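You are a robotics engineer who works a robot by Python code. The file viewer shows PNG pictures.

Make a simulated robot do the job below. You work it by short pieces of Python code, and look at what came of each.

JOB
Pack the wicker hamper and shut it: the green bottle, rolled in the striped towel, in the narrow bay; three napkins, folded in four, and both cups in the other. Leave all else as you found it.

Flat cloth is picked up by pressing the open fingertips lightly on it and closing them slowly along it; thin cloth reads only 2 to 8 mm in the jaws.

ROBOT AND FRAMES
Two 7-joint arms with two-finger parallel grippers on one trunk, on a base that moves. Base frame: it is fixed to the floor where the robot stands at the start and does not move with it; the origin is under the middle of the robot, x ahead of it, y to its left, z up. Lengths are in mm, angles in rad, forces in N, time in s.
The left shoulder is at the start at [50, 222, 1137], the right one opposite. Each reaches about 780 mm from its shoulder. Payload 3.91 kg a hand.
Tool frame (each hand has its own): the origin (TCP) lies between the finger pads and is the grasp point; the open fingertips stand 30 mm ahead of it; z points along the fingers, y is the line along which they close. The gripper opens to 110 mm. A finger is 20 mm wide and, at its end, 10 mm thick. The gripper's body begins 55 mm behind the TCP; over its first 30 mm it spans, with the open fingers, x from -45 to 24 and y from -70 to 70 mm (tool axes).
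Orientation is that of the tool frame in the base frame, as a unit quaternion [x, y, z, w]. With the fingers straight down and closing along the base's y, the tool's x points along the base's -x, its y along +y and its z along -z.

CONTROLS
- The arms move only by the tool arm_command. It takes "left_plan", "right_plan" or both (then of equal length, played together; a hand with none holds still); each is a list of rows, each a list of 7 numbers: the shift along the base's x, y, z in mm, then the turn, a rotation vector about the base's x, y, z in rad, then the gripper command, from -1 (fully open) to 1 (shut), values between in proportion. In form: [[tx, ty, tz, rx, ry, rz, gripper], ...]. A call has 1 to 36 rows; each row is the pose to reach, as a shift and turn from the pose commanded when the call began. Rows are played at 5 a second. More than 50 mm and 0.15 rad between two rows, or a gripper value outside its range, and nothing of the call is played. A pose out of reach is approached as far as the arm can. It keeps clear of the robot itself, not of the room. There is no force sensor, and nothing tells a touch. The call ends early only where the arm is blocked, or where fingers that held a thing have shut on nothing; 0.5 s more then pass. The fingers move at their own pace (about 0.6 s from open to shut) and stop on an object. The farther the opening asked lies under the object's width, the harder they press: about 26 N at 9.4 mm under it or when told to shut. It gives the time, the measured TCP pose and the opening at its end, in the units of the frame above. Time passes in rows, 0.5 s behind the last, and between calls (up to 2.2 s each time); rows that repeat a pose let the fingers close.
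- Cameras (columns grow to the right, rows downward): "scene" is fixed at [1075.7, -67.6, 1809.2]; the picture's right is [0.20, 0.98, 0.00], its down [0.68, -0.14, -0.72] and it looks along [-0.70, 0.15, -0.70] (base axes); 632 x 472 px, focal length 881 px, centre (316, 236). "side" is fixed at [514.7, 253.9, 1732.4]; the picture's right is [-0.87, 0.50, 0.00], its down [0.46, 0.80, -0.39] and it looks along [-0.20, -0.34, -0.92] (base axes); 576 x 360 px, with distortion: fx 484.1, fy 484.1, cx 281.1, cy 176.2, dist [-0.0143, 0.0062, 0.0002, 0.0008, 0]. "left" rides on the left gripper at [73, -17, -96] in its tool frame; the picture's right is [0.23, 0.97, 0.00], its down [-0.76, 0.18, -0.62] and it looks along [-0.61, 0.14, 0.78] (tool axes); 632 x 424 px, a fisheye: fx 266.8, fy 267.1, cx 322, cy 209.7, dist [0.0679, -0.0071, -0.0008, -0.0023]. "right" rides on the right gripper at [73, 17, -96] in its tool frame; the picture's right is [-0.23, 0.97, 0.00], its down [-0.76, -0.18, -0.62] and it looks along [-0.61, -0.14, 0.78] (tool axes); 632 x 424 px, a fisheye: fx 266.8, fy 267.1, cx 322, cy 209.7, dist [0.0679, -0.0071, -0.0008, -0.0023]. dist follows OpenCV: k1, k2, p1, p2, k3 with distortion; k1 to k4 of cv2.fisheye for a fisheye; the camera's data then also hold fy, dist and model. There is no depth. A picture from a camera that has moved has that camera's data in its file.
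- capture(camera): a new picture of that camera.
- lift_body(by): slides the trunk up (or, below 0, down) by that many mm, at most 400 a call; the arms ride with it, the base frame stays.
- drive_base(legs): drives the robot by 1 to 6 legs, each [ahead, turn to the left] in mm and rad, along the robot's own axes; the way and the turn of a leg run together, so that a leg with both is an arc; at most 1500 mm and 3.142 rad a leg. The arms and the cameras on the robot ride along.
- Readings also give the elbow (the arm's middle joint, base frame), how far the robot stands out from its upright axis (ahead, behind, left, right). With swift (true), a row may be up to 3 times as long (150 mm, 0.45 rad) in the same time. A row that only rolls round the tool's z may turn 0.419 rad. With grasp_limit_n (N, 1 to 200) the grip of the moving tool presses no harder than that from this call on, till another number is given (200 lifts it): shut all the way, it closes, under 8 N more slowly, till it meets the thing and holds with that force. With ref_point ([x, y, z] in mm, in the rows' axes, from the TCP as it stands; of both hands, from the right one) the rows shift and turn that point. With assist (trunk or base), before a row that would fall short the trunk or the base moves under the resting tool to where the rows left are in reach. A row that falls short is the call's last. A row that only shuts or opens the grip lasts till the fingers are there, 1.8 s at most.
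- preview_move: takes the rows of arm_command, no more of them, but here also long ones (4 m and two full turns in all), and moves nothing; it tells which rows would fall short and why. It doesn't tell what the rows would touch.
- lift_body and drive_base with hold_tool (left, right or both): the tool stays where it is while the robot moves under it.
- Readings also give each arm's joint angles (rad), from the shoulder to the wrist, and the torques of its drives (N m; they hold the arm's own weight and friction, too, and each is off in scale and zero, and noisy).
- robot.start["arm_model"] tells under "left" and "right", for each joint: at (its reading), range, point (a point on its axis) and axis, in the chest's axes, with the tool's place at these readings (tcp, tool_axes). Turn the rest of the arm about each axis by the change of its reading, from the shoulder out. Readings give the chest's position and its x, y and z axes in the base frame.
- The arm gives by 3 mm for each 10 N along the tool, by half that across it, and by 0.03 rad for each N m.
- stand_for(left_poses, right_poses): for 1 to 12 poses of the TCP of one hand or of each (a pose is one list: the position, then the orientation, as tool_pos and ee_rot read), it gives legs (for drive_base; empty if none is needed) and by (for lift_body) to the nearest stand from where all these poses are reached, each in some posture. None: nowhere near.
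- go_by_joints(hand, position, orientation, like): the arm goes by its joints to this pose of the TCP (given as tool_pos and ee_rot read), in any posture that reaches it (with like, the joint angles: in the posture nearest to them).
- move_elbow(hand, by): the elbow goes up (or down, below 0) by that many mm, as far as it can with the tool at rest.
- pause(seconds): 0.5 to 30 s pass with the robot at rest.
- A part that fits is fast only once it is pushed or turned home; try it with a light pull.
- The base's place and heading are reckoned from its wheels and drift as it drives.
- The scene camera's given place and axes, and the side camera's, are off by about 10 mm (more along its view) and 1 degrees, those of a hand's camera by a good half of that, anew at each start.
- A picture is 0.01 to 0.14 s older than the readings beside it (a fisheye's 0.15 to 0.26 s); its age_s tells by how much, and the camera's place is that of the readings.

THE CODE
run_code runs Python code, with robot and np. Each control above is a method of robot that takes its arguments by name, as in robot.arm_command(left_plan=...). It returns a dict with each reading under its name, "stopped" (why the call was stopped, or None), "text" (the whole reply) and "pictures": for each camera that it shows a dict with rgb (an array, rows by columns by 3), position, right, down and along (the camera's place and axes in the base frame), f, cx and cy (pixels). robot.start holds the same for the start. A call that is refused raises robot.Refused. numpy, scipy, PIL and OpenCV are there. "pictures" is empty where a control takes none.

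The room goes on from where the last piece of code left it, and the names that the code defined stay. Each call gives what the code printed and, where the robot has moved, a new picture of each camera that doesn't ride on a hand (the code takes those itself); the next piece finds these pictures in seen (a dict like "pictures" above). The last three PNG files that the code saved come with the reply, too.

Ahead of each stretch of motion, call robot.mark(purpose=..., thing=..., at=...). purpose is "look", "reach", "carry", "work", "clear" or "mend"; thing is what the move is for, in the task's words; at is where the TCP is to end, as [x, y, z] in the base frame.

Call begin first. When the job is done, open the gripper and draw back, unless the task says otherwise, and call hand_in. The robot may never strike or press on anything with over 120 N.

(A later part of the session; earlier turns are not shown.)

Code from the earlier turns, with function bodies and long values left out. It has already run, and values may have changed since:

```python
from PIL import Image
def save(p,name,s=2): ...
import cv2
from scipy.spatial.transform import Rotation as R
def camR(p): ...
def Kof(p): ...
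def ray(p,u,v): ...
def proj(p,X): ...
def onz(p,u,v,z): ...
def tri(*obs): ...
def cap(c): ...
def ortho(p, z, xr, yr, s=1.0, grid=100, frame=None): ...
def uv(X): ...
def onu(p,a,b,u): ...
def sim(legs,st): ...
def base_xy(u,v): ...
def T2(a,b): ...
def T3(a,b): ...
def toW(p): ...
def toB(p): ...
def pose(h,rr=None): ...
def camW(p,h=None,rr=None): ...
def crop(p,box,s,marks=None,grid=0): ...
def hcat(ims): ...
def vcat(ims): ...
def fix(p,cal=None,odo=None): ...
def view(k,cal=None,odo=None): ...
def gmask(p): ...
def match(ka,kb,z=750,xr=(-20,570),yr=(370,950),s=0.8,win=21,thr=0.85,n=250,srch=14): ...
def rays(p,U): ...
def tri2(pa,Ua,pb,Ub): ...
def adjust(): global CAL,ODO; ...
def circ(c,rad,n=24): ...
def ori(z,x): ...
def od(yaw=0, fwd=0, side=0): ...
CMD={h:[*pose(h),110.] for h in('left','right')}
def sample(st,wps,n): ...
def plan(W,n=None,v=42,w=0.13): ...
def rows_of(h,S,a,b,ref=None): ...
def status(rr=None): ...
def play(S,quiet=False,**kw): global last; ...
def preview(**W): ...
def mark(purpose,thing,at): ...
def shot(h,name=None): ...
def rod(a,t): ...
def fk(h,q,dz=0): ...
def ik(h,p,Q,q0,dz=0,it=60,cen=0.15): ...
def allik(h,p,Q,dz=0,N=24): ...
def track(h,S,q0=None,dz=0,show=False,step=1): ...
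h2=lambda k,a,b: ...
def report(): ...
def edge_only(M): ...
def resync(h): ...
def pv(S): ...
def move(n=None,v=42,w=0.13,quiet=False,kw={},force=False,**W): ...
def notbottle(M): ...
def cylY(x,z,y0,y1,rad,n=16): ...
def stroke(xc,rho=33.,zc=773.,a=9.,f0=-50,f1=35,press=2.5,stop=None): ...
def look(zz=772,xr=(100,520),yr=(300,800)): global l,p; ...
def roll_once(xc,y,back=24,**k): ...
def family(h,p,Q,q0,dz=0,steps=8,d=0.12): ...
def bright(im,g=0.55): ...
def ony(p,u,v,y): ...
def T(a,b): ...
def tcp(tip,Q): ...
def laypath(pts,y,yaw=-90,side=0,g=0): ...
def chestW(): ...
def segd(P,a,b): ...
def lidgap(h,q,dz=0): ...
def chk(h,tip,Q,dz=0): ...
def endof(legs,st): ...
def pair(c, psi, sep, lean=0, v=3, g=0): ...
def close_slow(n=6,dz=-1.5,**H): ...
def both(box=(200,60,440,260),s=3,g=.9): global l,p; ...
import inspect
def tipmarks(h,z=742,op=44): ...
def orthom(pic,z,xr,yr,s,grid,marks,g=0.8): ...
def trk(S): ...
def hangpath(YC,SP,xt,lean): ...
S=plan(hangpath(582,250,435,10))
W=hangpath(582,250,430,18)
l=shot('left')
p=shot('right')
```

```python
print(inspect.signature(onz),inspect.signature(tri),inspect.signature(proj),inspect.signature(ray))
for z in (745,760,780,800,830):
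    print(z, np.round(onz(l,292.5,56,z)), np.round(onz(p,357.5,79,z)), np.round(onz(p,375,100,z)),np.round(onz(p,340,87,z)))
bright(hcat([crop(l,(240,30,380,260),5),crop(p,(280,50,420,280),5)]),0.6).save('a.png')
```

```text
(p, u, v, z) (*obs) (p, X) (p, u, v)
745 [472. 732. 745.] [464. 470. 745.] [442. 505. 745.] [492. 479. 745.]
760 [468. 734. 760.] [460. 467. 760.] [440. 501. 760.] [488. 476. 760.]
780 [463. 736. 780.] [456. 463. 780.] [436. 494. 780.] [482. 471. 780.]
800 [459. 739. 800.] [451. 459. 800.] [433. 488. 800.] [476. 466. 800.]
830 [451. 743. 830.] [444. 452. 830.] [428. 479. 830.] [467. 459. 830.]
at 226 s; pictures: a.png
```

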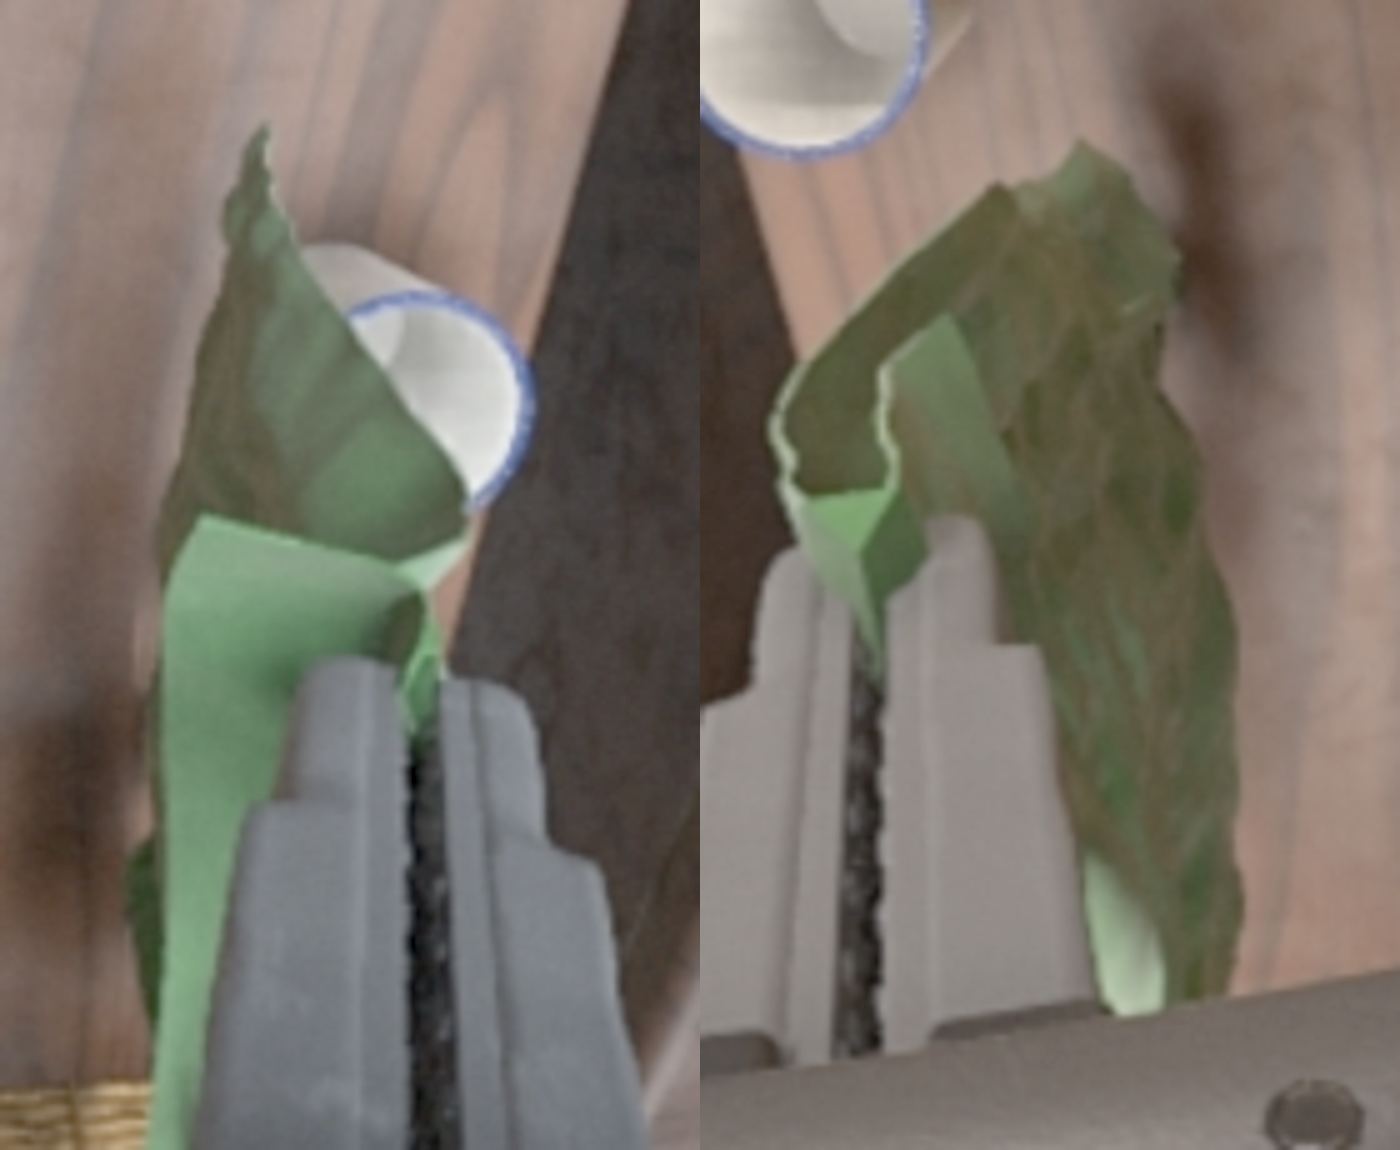

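```python
mark('work','green napkin',W['right'][-1][0])
move(left=W['left'][4:],right=W['right'][4:],n=[2,3,3,3,2])
l=shot('left'); p=shot('right')
hcat([bright(ortho(l,742,(80,500),(560,800),2.4,50),0.8),bright(ortho(p,742,(80,500),(380,620),2.4,50),0.8)]).save('a.png')
bright(hcat([crop(l,(200,0,632,330),2),crop(p,(0,0,432,330),2)]),0.8).save('b.png')
```

```text
left at [132.4 706.8 780.7] err [-0.4 -0.2  0.3] rot err 0.009 open 2.3 q [ 1.    1.27 -1.91  2.41  0.29 -1.16  0.08] elbow [  17.  964. 1080.]
right at [133.2 457.  780.4] err [ 0.4 -0.  -0. ] rot err 0.003 open 1.9 q [ 1.2   0.2  -1.96  2.02  0.62 -1.47  0.34] elbow [ 114.  184. 1029.]
t 228.9 chest [-175.6  482.5 1143.7] {"left joints allow a turn about the tool's z of": [3.316, -3.142], "right joints allow a turn about the tool's z of": [3.665, -4.014]}
at 229 s; pictures: scene, side, a.png, b.png
```

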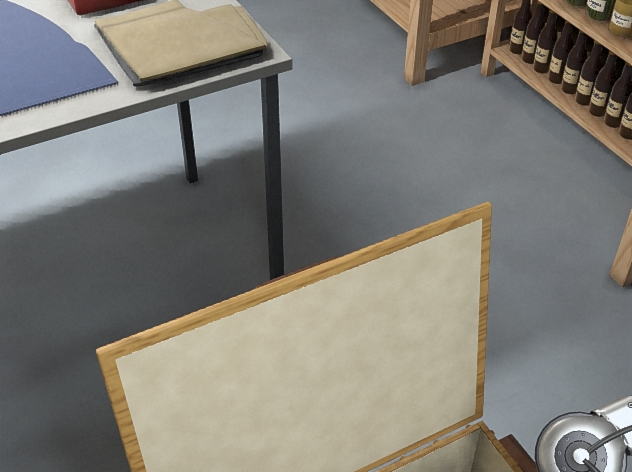

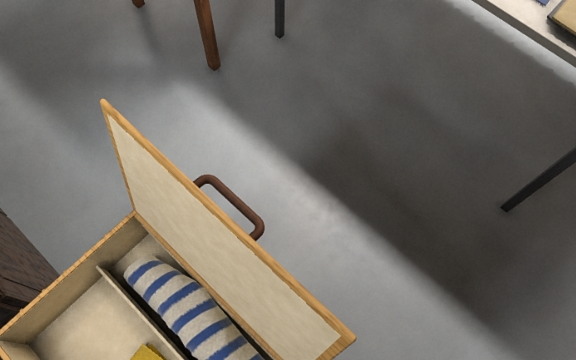

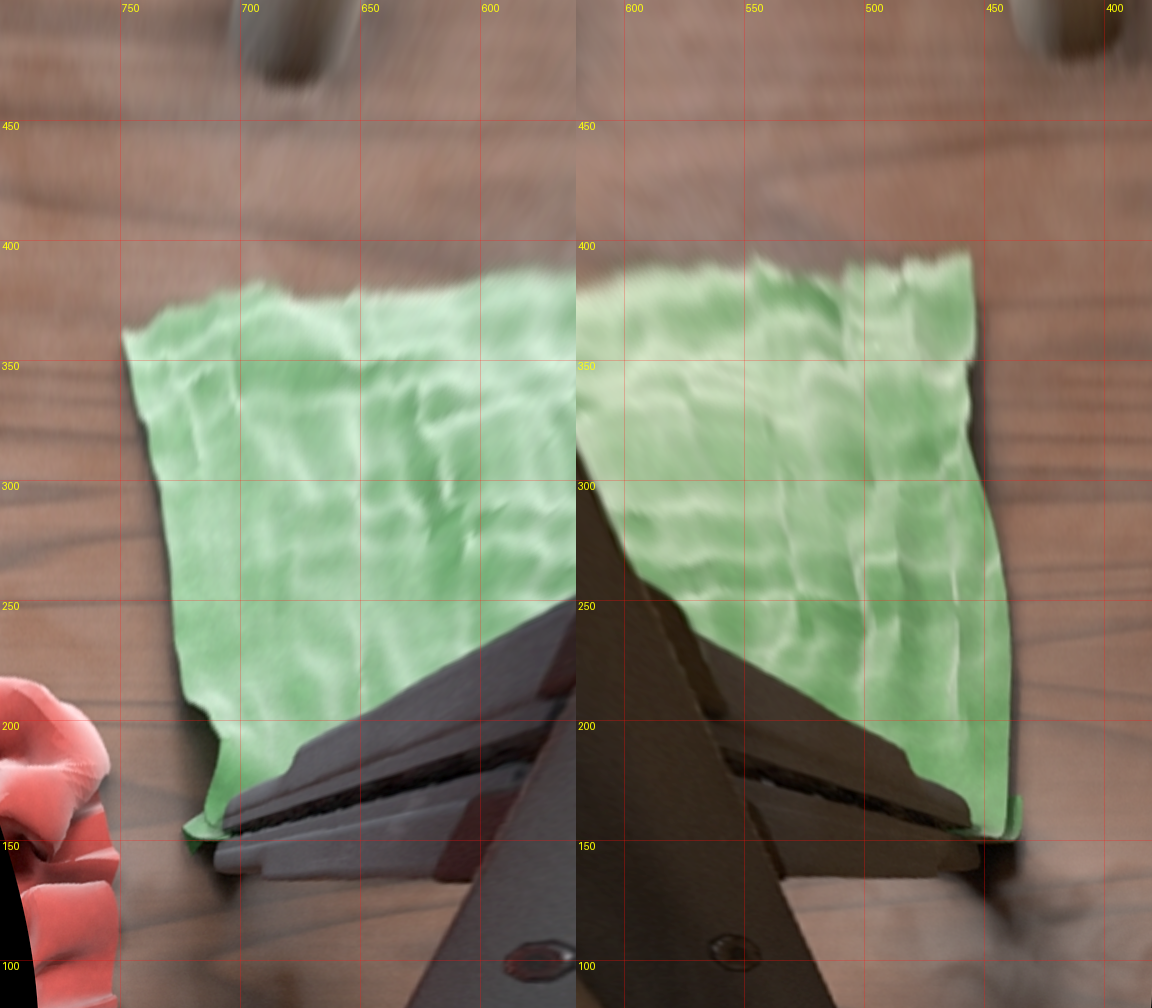

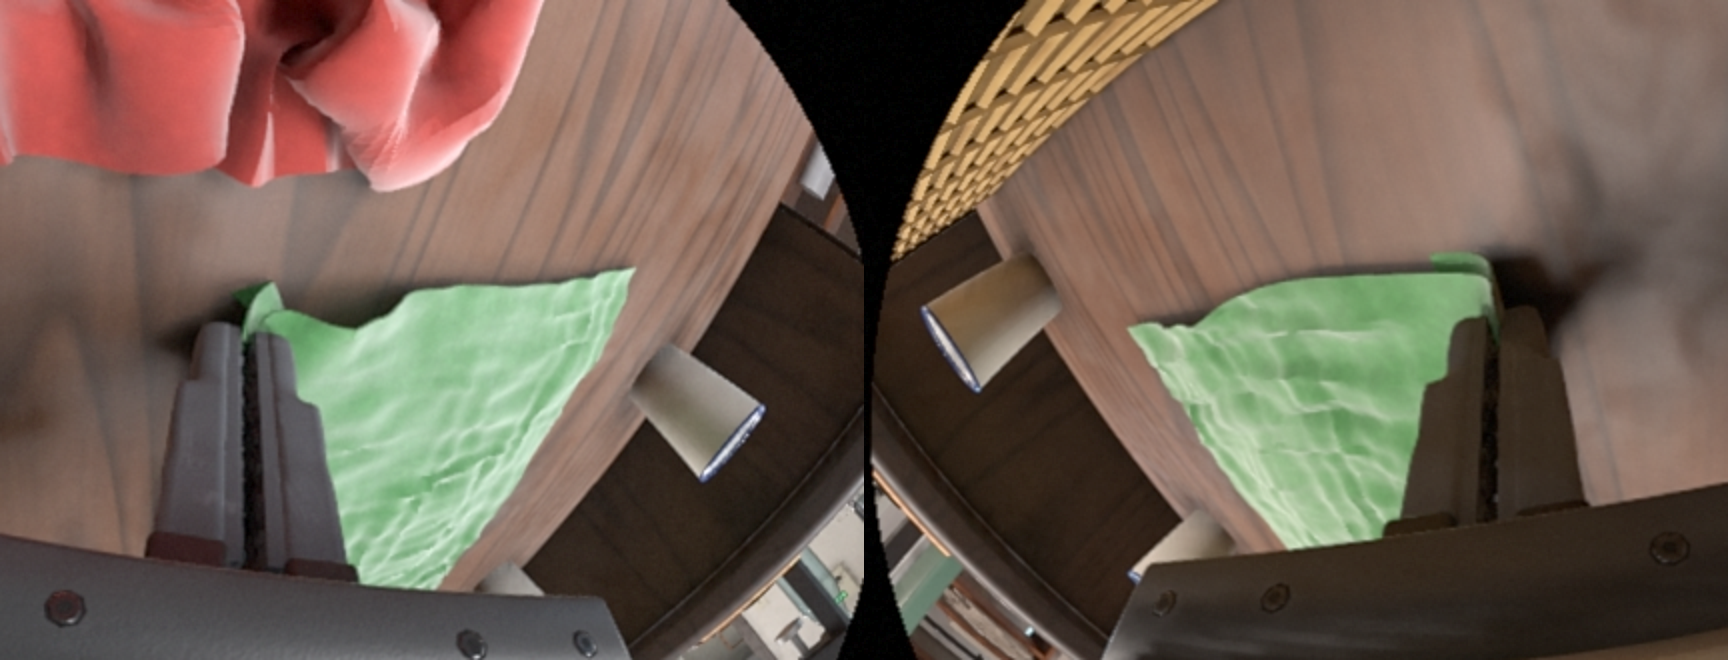

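```python
mark('reach','green napkin',[245,458,830])
Lw=laypath([(142,755,24)],707,-90,g=20)+laypath([(128,785,20)],707,-90,g=24)+[([165,707,838],od(-87,6),38),([213,707,830],od(-84),44)]
Rw=laypath([(142,755,24)],457,90,g=20)+laypath([(128,785,20)],457,90,g=24)+[([180,457,838],od(93,6),38),([245,458,830],od(96),44)]
move(left=Lw,right=Rw,n=[2,2,2,2])
l=shot('left'); p=shot('right')
hcat([orthom(l,742,(100,410),(620,780),3.6,25,tipmarks('left')),orthom(p,742,(100,410),(400,560),3.6,25,tipmarks('right'))]).save('a.png')
both((100,40,560,290),2,0.8).save('b.png')
```

```text
left hand would fall short: row 4 (row 4: joint 4 at its end (1 is at the shoulder); short by 6.0 mm and 0.017 rad; another posture of the arm reaches the last pose; with assist the robot looks for a place from which the rows are in reach)
Traceback (most recent call last):
  File "code90", line 4, in <module>
    move(left=Lw,right=Rw,n=[2,2,2,2])
    ~~~~^^^^^^^^^^^^^^^^^^^^^^^^^^^^^^
  File "code23", line 9, in move
    if 'every row is in reach' not in t and not force: print(t); raise RuntimeError('not in reach')
                                                                 ^^^^^^^^^^^^^^^^^^^^^^^^^^^^^^^^^^
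RuntimeError: not in reach
at 229 s; pictures: scene, side
```

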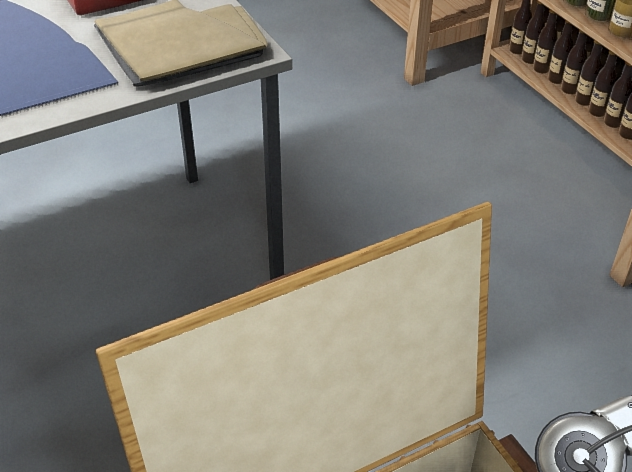

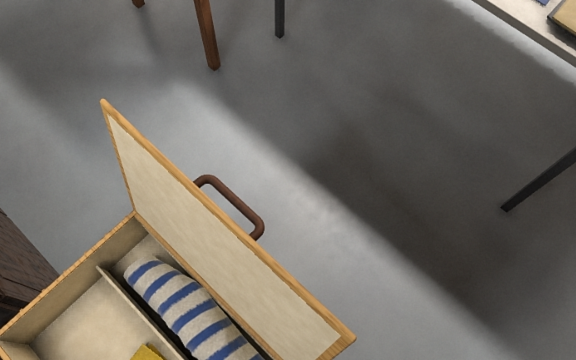

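```python
mark('reach','green napkin',[245,458,830])
Lw=laypath([(142,755,21)],707,-90,g=20)+laypath([(129,783,11)],707,-90,g=24)+[([165,707,835],od(-87,3),38),([213,707,830],od(-84),44)]
Rw=laypath([(142,755,21)],457,90,g=20)+laypath([(129,783,11)],457,90,g=24)+[([180,457,835],od(93,3),38),([245,458,830],od(96),44)]
move(left=Lw,right=Rw,n=[2,2,2,2])
l=shot('left'); p=shot('right')
hcat([orthom(l,742,(100,410),(620,780),3.6,25,tipmarks('left')),orthom(p,742,(100,410),(400,560),3.6,25,tipmarks('right'))]).save('a.png')
both((100,40,560,290),2,0.8).save('b.png')
```

```text
left at [213.3 706.6 830.5] err [ 0.3 -0.4  0.5] rot err 0.0 open 44.5 q [ 1.34  1.13 -1.74  2.05  1.3  -1.28 -0.38] elbow [  68.  941. 1107.]
right at [245.9 457.9 830.2] err [ 0.9 -0.1  0.2] rot err 0.005 open 44.1 q [ 1.32  0.16 -1.66  1.46  1.34 -1.42 -0.45] elbow [ 131.  197. 1068.]
t 231.0 chest [-175.6  482.5 1143.7] {"left joints allow a turn about the tool's z of": [2.618, -3.316], "right joints allow a turn about the tool's z of": [3.84, -2.443]}
at 231 s; pictures: scene, side, a.png, b.png
```

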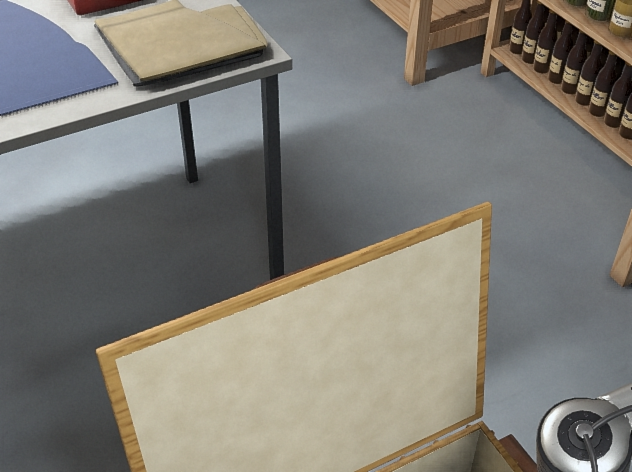

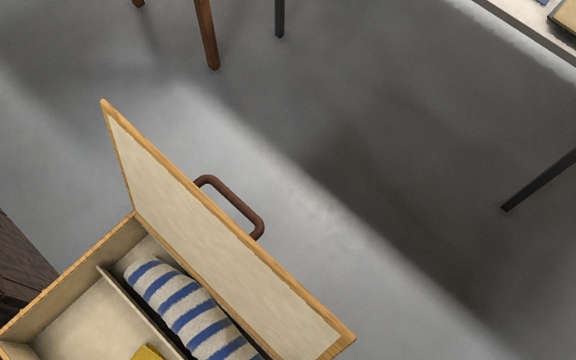

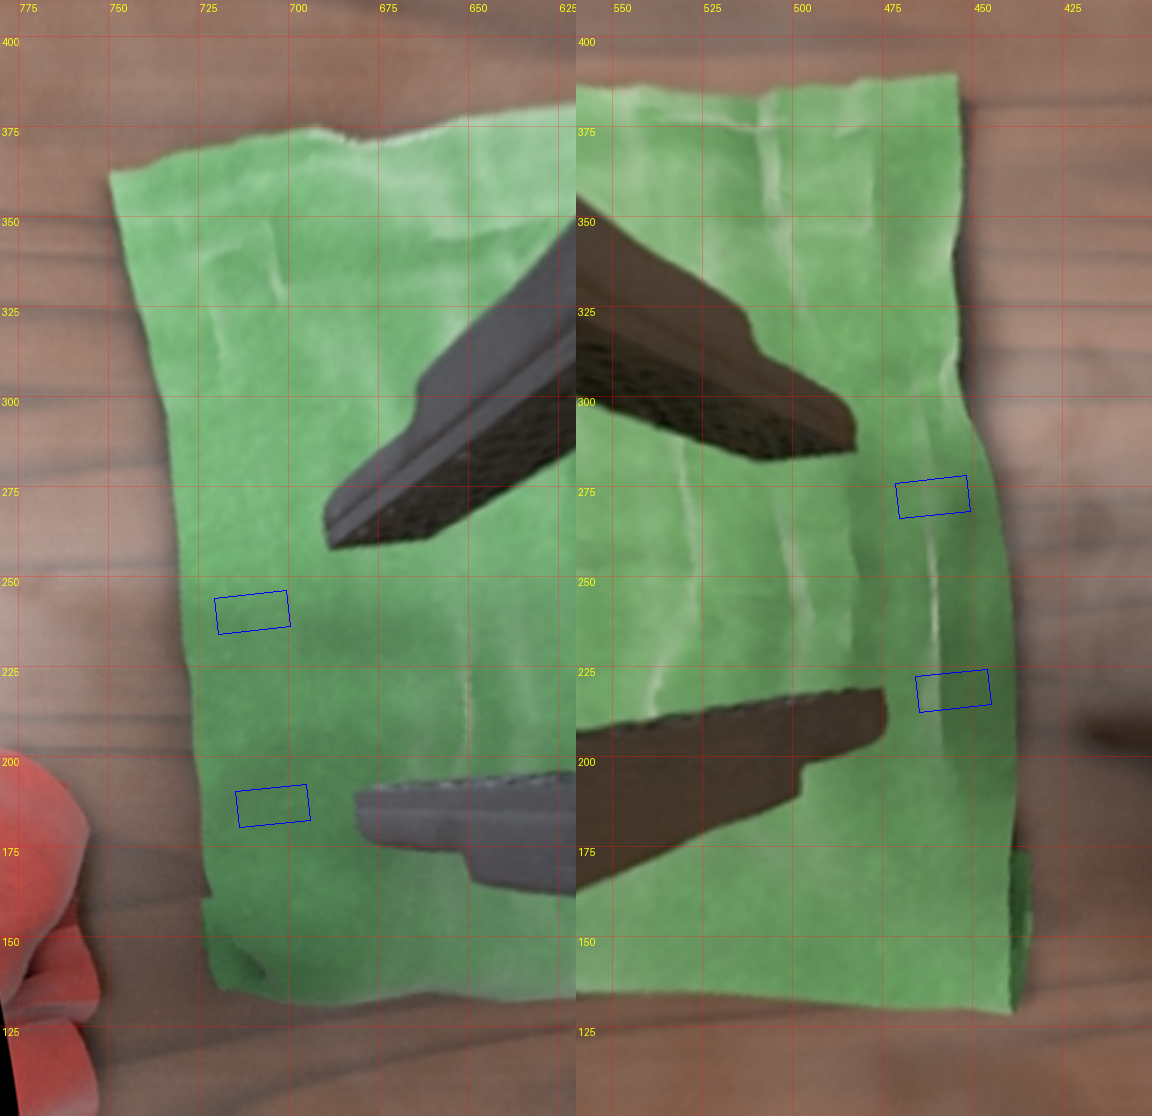

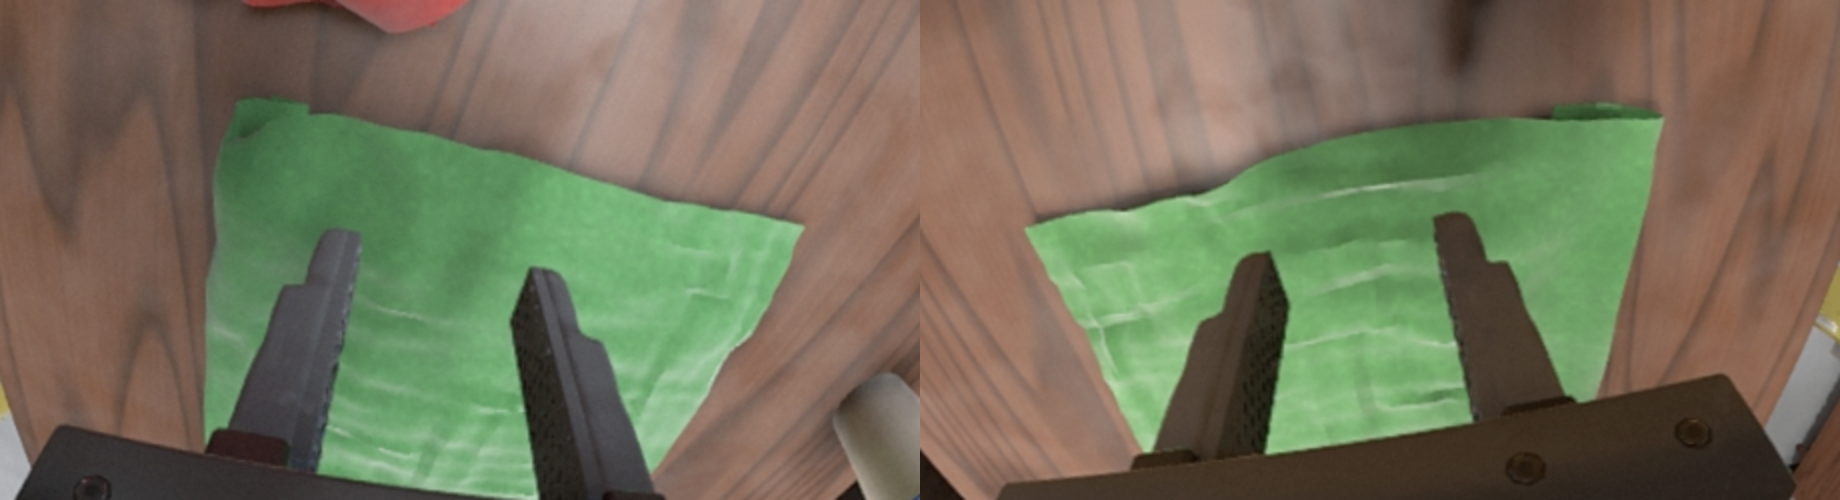

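```python
def avg(h,n=4):
    ims=[shot(h) for i in range(n)]; a=dict(ims[0]); a['rgb']=np.mean([i['rgb'].astype(float) for i in ims],0); return a
def enh(pic,box,s,ch=1,sig=25,k=5):
    x0,y0,x1,y1=box; G=pic['rgb'][...,ch].astype(np.float32); Lg=np.log(G+5); B=cv2.GaussianBlur(Lg,(0,0),sig)
    Hh=(Lg-B)[y0:y1,x0:x1]; Hh=cv2.resize(Hh,None,fx=s,fy=s,interpolation=cv2.INTER_CUBIC)
    return Image.fromarray(np.clip(128+Hh*128*k,0,255).astype(np.uint8)).convert('RGB')
l=avg('left')
hcat([bright(crop(l,(190,75,300,200),8),0.6),enh(l,(190,75,300,200),8,1,10,7)]).save('a.png')
print([np.round(proj(l,[x,715,742]),0) for x in (135,160,180,200,220)])
```

```text
[array([217.,  96.]), array([251., 104.]), array([278., 112.]), array([305., 120.]), array([332., 129.])]
at 231 s; pictures: a.png
```

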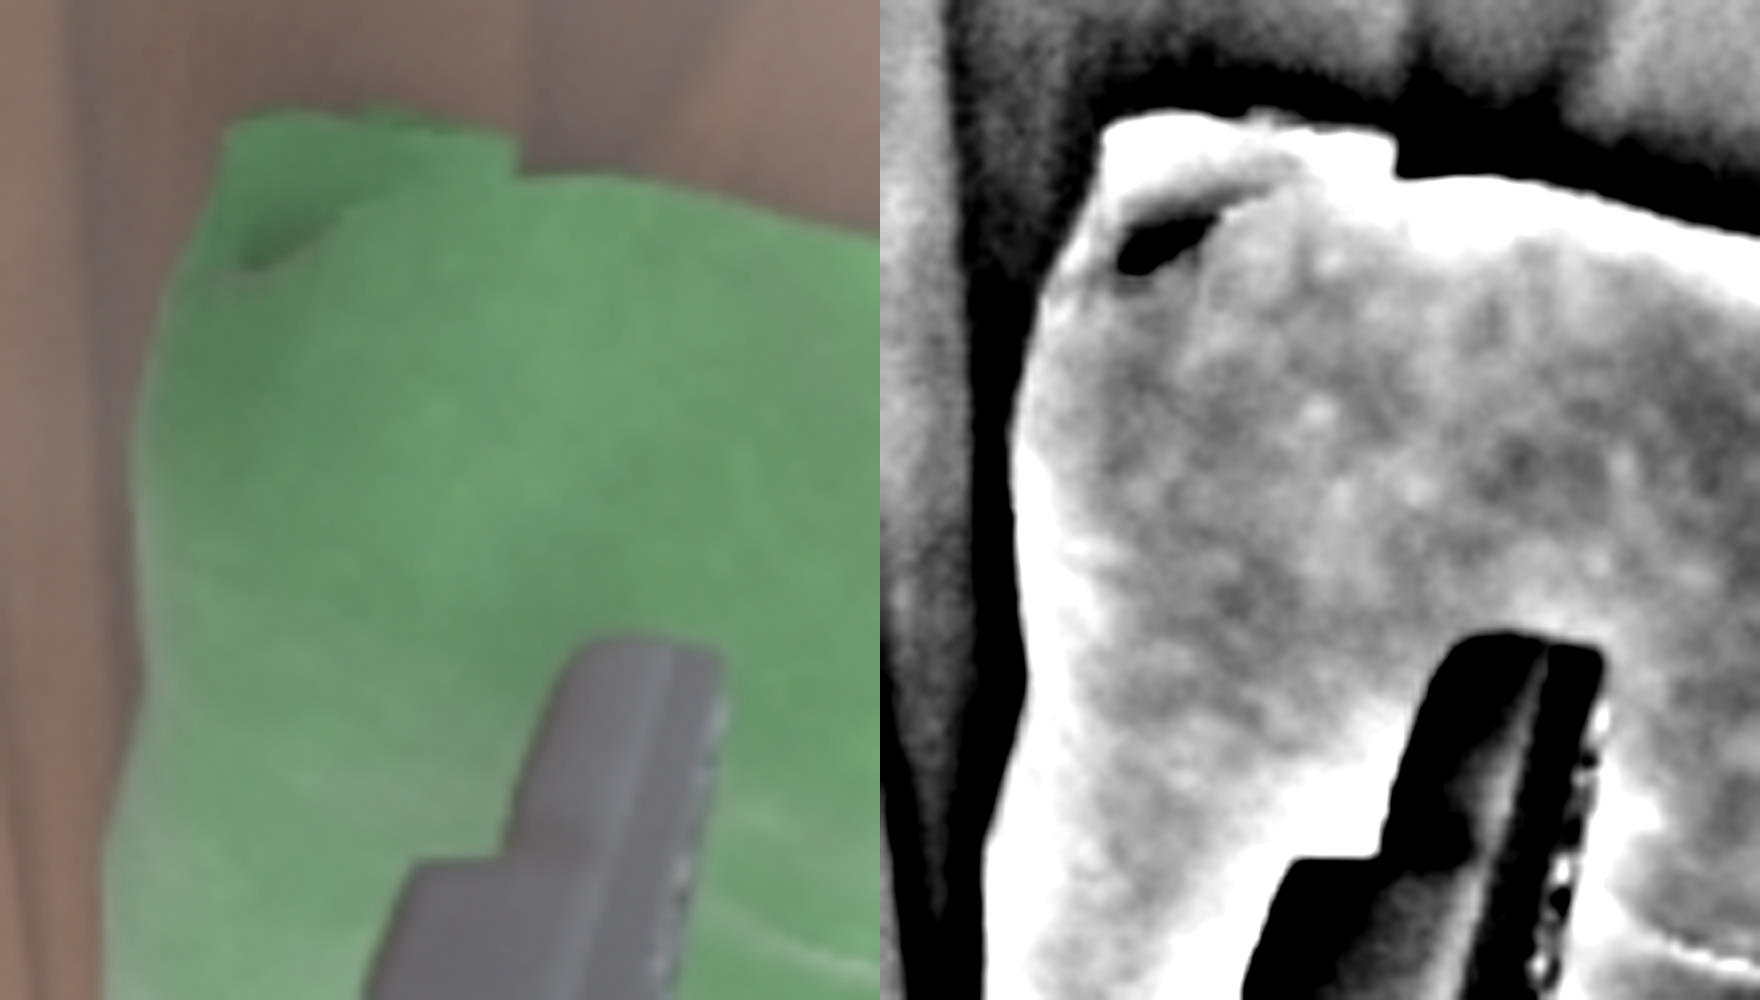

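```python
def pinch(n=6,dz=-1.5,step=1.35,**H):
    # H[h] = unit direction (x,y) of the small common shift
    S={}
    for h,d in H.items():
        p0,Q0,w0=CMD[h]; d=np.array([d[0],d[1],0.]); d/=np.linalg.norm(d)
        P=[p0+d*step*(i+1)+[0,0,dz*(i+1)/n] for i in range(n)]
        G=list(np.linspace(w0,12,n+1)[1:])
        e=P[-1]
        P+=[e+d*step+[0,0,0.3],e+d*2*step+[0,0,0.7],e+d*2.3*step+[0,0,2.2]]; G+=[0,0,0]
        S[h]=(np.array(P),R.concatenate([Q0]*len(P)),np.array(G))
    play(S)
QL=od(-85); QR=od(95)
mark('reach','green napkin',[241,457,770])
move(left=[([217,710,790],QL,44),([217,710,770.8],QL,44)],right=[([241,457,790],QR,44),([241,457,770.8],QR,44)],n=[2,2])
mark('work','green napkin',[252,458,771])
pinch(left=(1,0.09),right=(1,0.09))
both((160,40,480,280),3,0.8).save('a.png')
```

```text
left at [216.9 710.1 771.4] err [-0.1  0.1  0.6] rot err 0.003 open 44.5 q [ 1.22  1.07 -1.78  1.93  1.2  -1.16 -0.41] elbow [  77.  930. 1084.]
right at [241.4 457.1 771.5] err [0.4 0.1 0.7] rot err 0.005 open 44.1 q [ 1.23  0.13 -1.74  1.38  1.27 -1.31 -0.46] elbow [ 125.  205. 1041.]
t 232.2 chest [-175.9  482.5 1144.1] {"left joints allow a turn about the tool's z of": [2.618, -3.491], "right joints allow a turn about the tool's z of": [4.014, -2.443]}
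left at [227.8 710.7 771.1] err [-0.4 -0.3 -0.4] rot err 0.003 open 1.9 q [ 1.22  1.05 -1.77  1.89  1.22 -1.16 -0.44] elbow [  80.  926. 1083.]
right at [252.4 458.  771.8] err [ 0.2 -0.   0.3] rot err 0.005 open 1.9 q [ 1.23  0.11 -1.72  1.32  1.28 -1.31 -0.5 ] elbow [ 125.  211. 1041.]
t 235.1 chest [-175.6  482.5 1144. ] {"left joints allow a turn about the tool's z of": [2.618, -3.491], "right joints allow a turn about the tool's z of": [4.014, -2.443]}
at 235 s; pictures: scene, side, a.png
```

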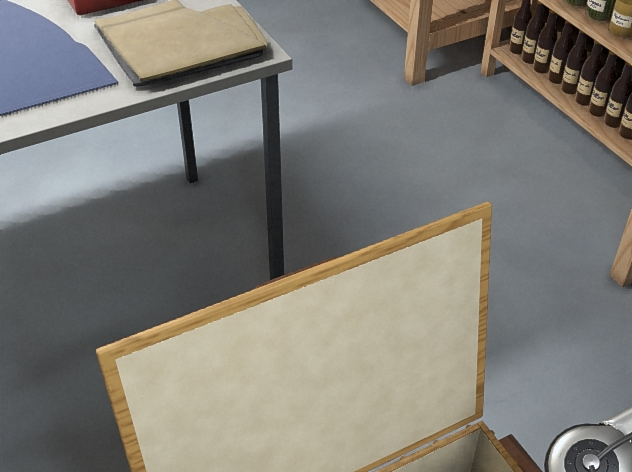

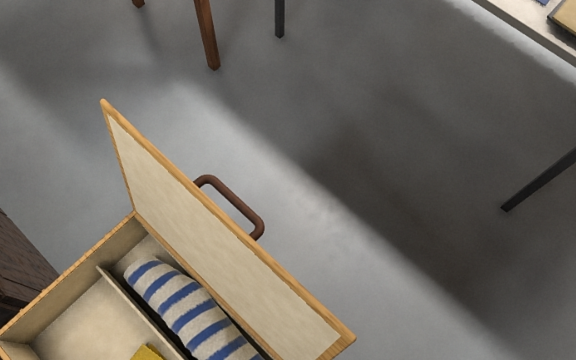

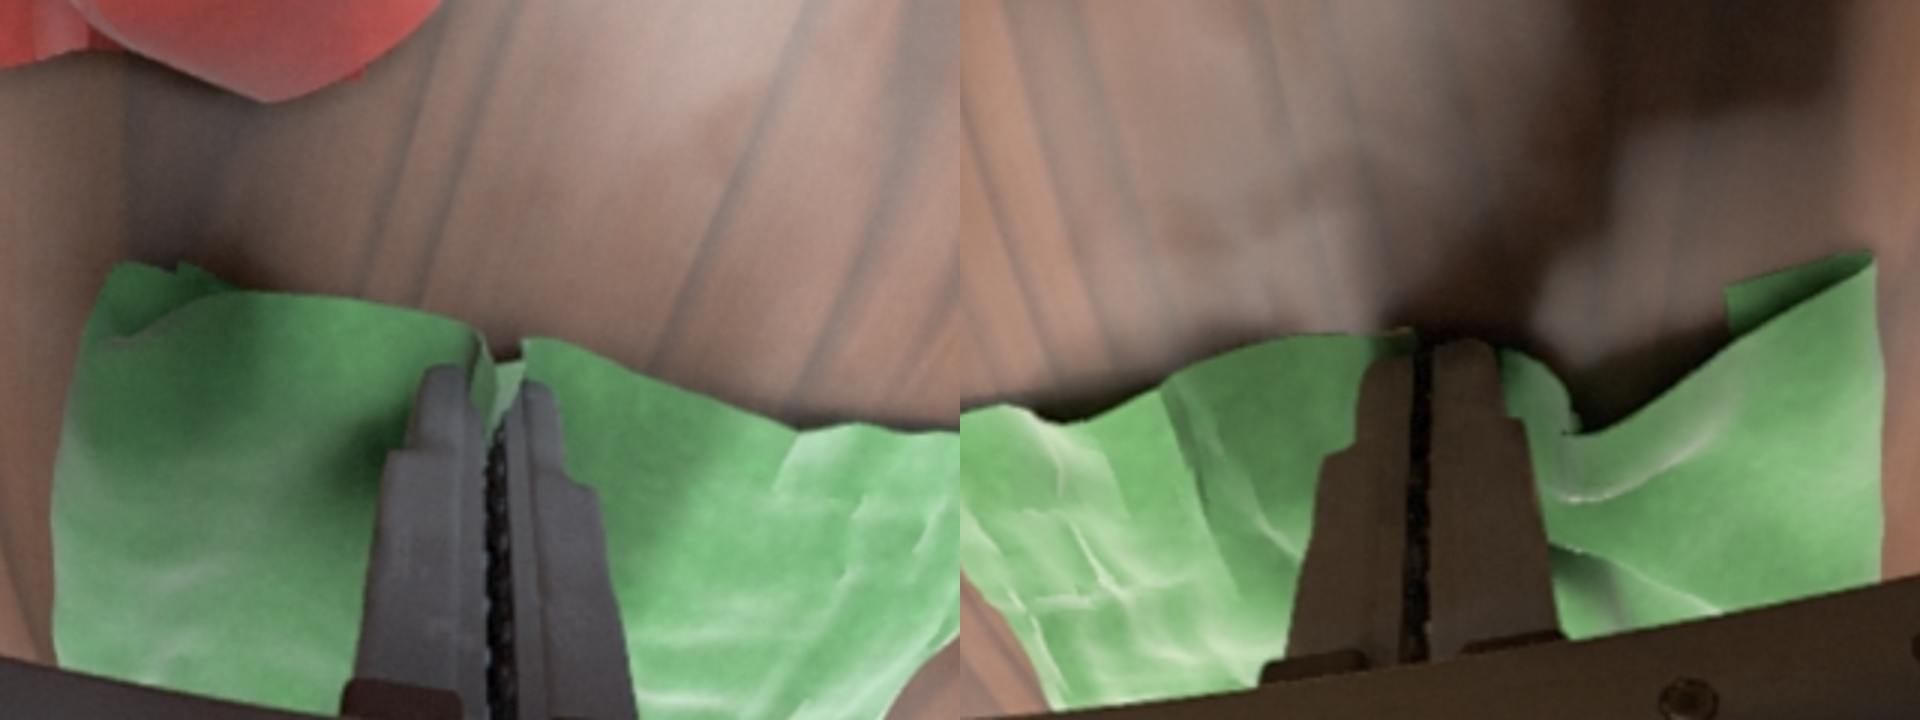

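```python
YC=577; SP=258
mark('work','green napkin',[325,YC-SP/2,950])
move(left=[([232,710,810],QL,0),([280,707,915],od(-88,2),0),([325,YC+SP/2,950],od(-90,4),0)],
     right=[([255,457,810],QR,0),([290,452,915],od(92,2),0),([325,YC-SP/2,950],od(90,4),0)],n=[2,3,3])
l=shot('left'); p=shot('right')
bright(hcat([crop(l,(200,20,420,290),4),crop(p,(210,20,430,290),4)]),0.6).save('a.png')
```

```text
!! time: 238.4
left_tool_pos: [1220.8, 264.7, 938.3]
left_ee_rot: [0.986, 0.162, 0.005, 0.034]
left_opening: 1.9
left_joint angles: [1.566, 0.977, -1.583, 1.723, 1.513, -1.51, -0.707]
left_joint torques: [10.73, -0.28, 5.93, -0.22, -0.27, 0.04, 0.0]
left_elbow: [1347.0, 534.0, 1132.0]
right_tool_pos: [977.5, 181.4, 939.3]
right_ee_rot: [-0.161, 0.986, -0.035, 0.008]
right_opening: 1.9
right_joint angles: [1.522, 0.098, -1.511, 1.23, 1.449, -1.564, -0.557]
right_joint torques: [19.26, -0.46, 3.78, 0.69, -0.44, -0.11, 0.15]
right_elbow: [697.0, 279.0, 1120.0]
left joints allow a turn about the tool's z of: [2.269, -3.665]
right joints allow a turn about the tool's z of: [3.84, -2.443]
trunk travel left (down, up): [-376.0, 107.0]
robot x, y, heading: [848.3, 667.8, -1.361]
stands out: [560.0, 290.0, 520.0, 290.0]
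chest position: [850.9, 667.7, 1133.8]
chest axes: [[0.2075, -0.9782, 0.0003], [0.9782, 0.2075, 0.0001], [-0.0002, 0.0002, 1.0]]
stopped in row 8 (right hand): the arm was blocked; the commanded pose is now the measured one
left at [323.9 705.5 938.3] err [ -1.1  -0.5 -11.7] rot err 0.003 open 1.9 q [ 1.57  0.98 -1.58  1.72  1.51 -1.51 -0.71] elbow [ 109.  911. 1132.]
right at [325.7 448.3 939.3] err [  0.7   0.3 -10.7] rot err 0.005 open 1.9 q [ 1.52  0.1  -1.51  1.23  1.45 -1.56 -0.56] elbow [ 144.  213. 1120.]
t 238.4 chest [-175.7  482.6 1133.8] {'stopped': 'stopped in row 8 (right hand): the arm was blocked; the commanded pose is now the measured one', "left joints allow a turn about the tool's z of": [2.269, -3.665], "right joints allow a turn about the tool's z of": [3.84, -2.443], 'stopped in row 8 (right hand)': 'the arm was blocked; the commanded pose is now the measured one'}
Traceback (most recent call last):
  File "code94", line 3, in <module>
    move(left=[([232,710,810],QL,0),([280,707,915],od(-88,2),0),([325,YC+SP/2,950],od(-90,4),0)],
    ~~~~^^^^^^^^^^^^^^^^^^^^^^^^^^^^^^^^^^^^^^^^^^^^^^^^^^^^^^^^^^^^^^^^^^^^^^^^^^^^^^^^^^^^^^^^^
  File "code23", line 10, in move
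    play(S,quiet,**kw)
    ~~~~^^^^^^^^^^^^^^
  File "code14", line 54, in play
    print('!!',last['text']); status(); raise RuntimeError('stopped or off')
                                        ^^^^^^^^^^^^^^^^^^^^^^^^^^^^^^^^^^^^
RuntimeError: stopped or off
at 239 s; pictures: scene, side
```

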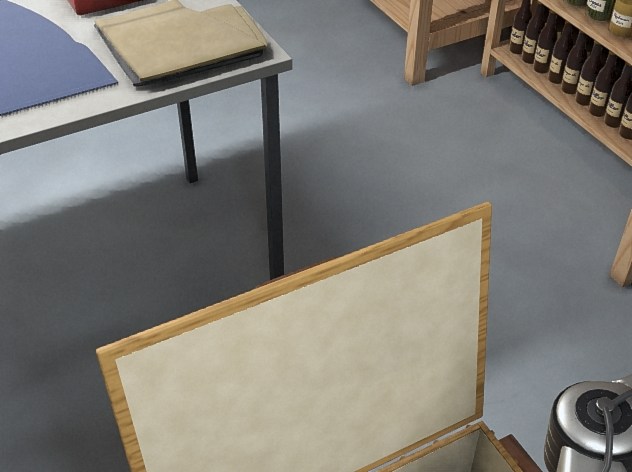

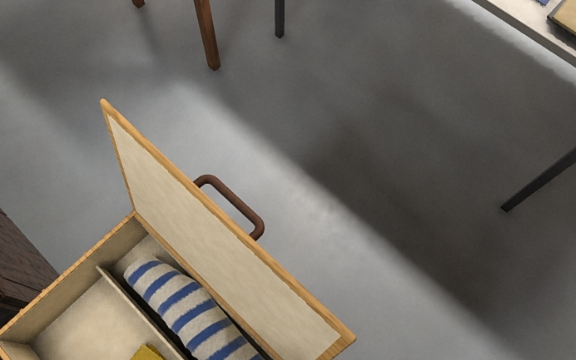

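```python
resync('left'); resync('right')
print(CMD['left'][0],CMD['left'][2],CMD['right'][0],CMD['right'][2])
l=shot('left'); p=shot('right')
bright(hcat([crop(l,(200,20,420,290),4),crop(p,(210,20,430,290),4)]),0.6).save('a.png')
bright(hcat([crop(l,(0,0,632,424),1),crop(p,(0,0,632,424),1)]),0.8).save('b.png')
```

```text
[323.891 705.485 938.3  ] 0.0 [325.686 448.326 939.3  ] 0.0
at 239 s; pictures: a.png, b.png
```

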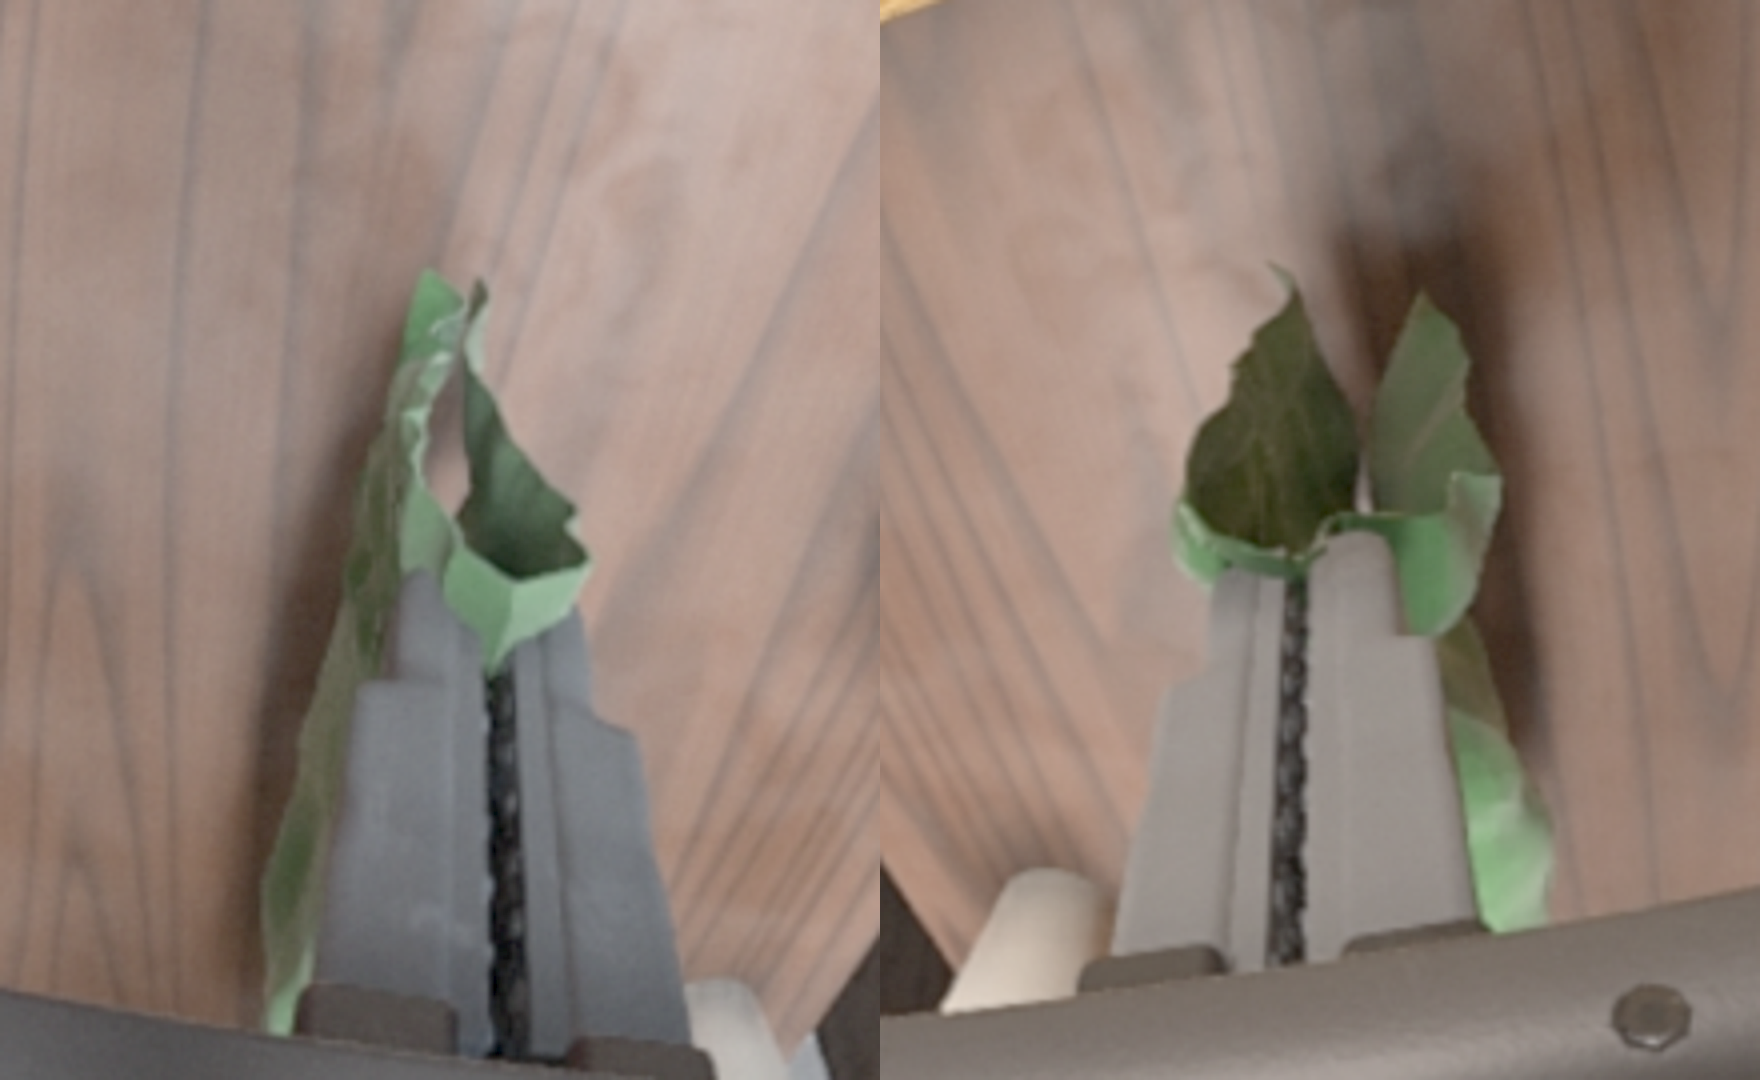

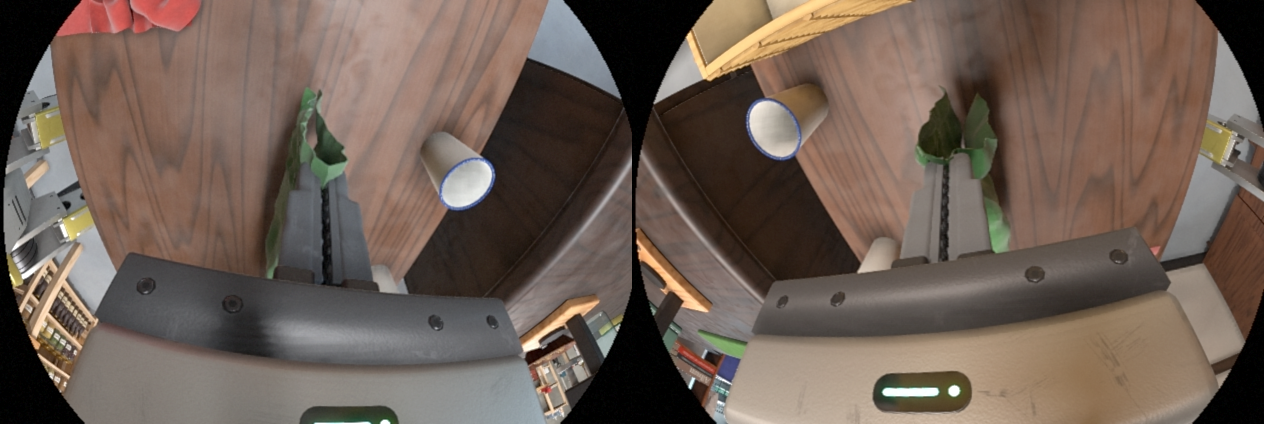

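```python
YC=577; SP=257
pts=[(326,876,8),(265,825,16),(200,775,23),(165,753,25)]
mark('work','green napkin',[152,YC-SP/2,780])
move(left=laypath(pts,YC+SP/2,-90),right=laypath(pts,YC-SP/2,90),n=[2,3,3,2])
l=shot('left'); p=shot('right')
hcat([bright(ortho(l,742,(110,350),(600,760),4,25),0.8),bright(ortho(p,742,(110,350),(400,560),4,25),0.8)]).save('a.png')
bright(hcat([crop(l,(260,70,560,300),3),crop(p,(80,70,380,300),3)]),0.7).save('b.png')
```

```text
left at [153.9 705.7 780. ] err [ 1.6  0.2 -0.2] rot err 0.008 open 1.9 q [ 1.02  1.26 -1.85  2.39  0.36 -1.16  0.03] elbow [  21.  963. 1072.]
right at [152.6 448.6 780.6] err [0.3 0.1 0.4] rot err 0.005 open 1.9 q [ 1.2   0.25 -1.91  2.02  0.62 -1.47  0.26] elbow [ 111.  172. 1021.]
t 242.3 chest [-175.6  482.5 1134.3] {"left joints allow a turn about the tool's z of": [3.316, -3.142], "right joints allow a turn about the tool's z of": [3.665, -4.014]}
at 242 s; pictures: scene, side, a.png, b.png
```

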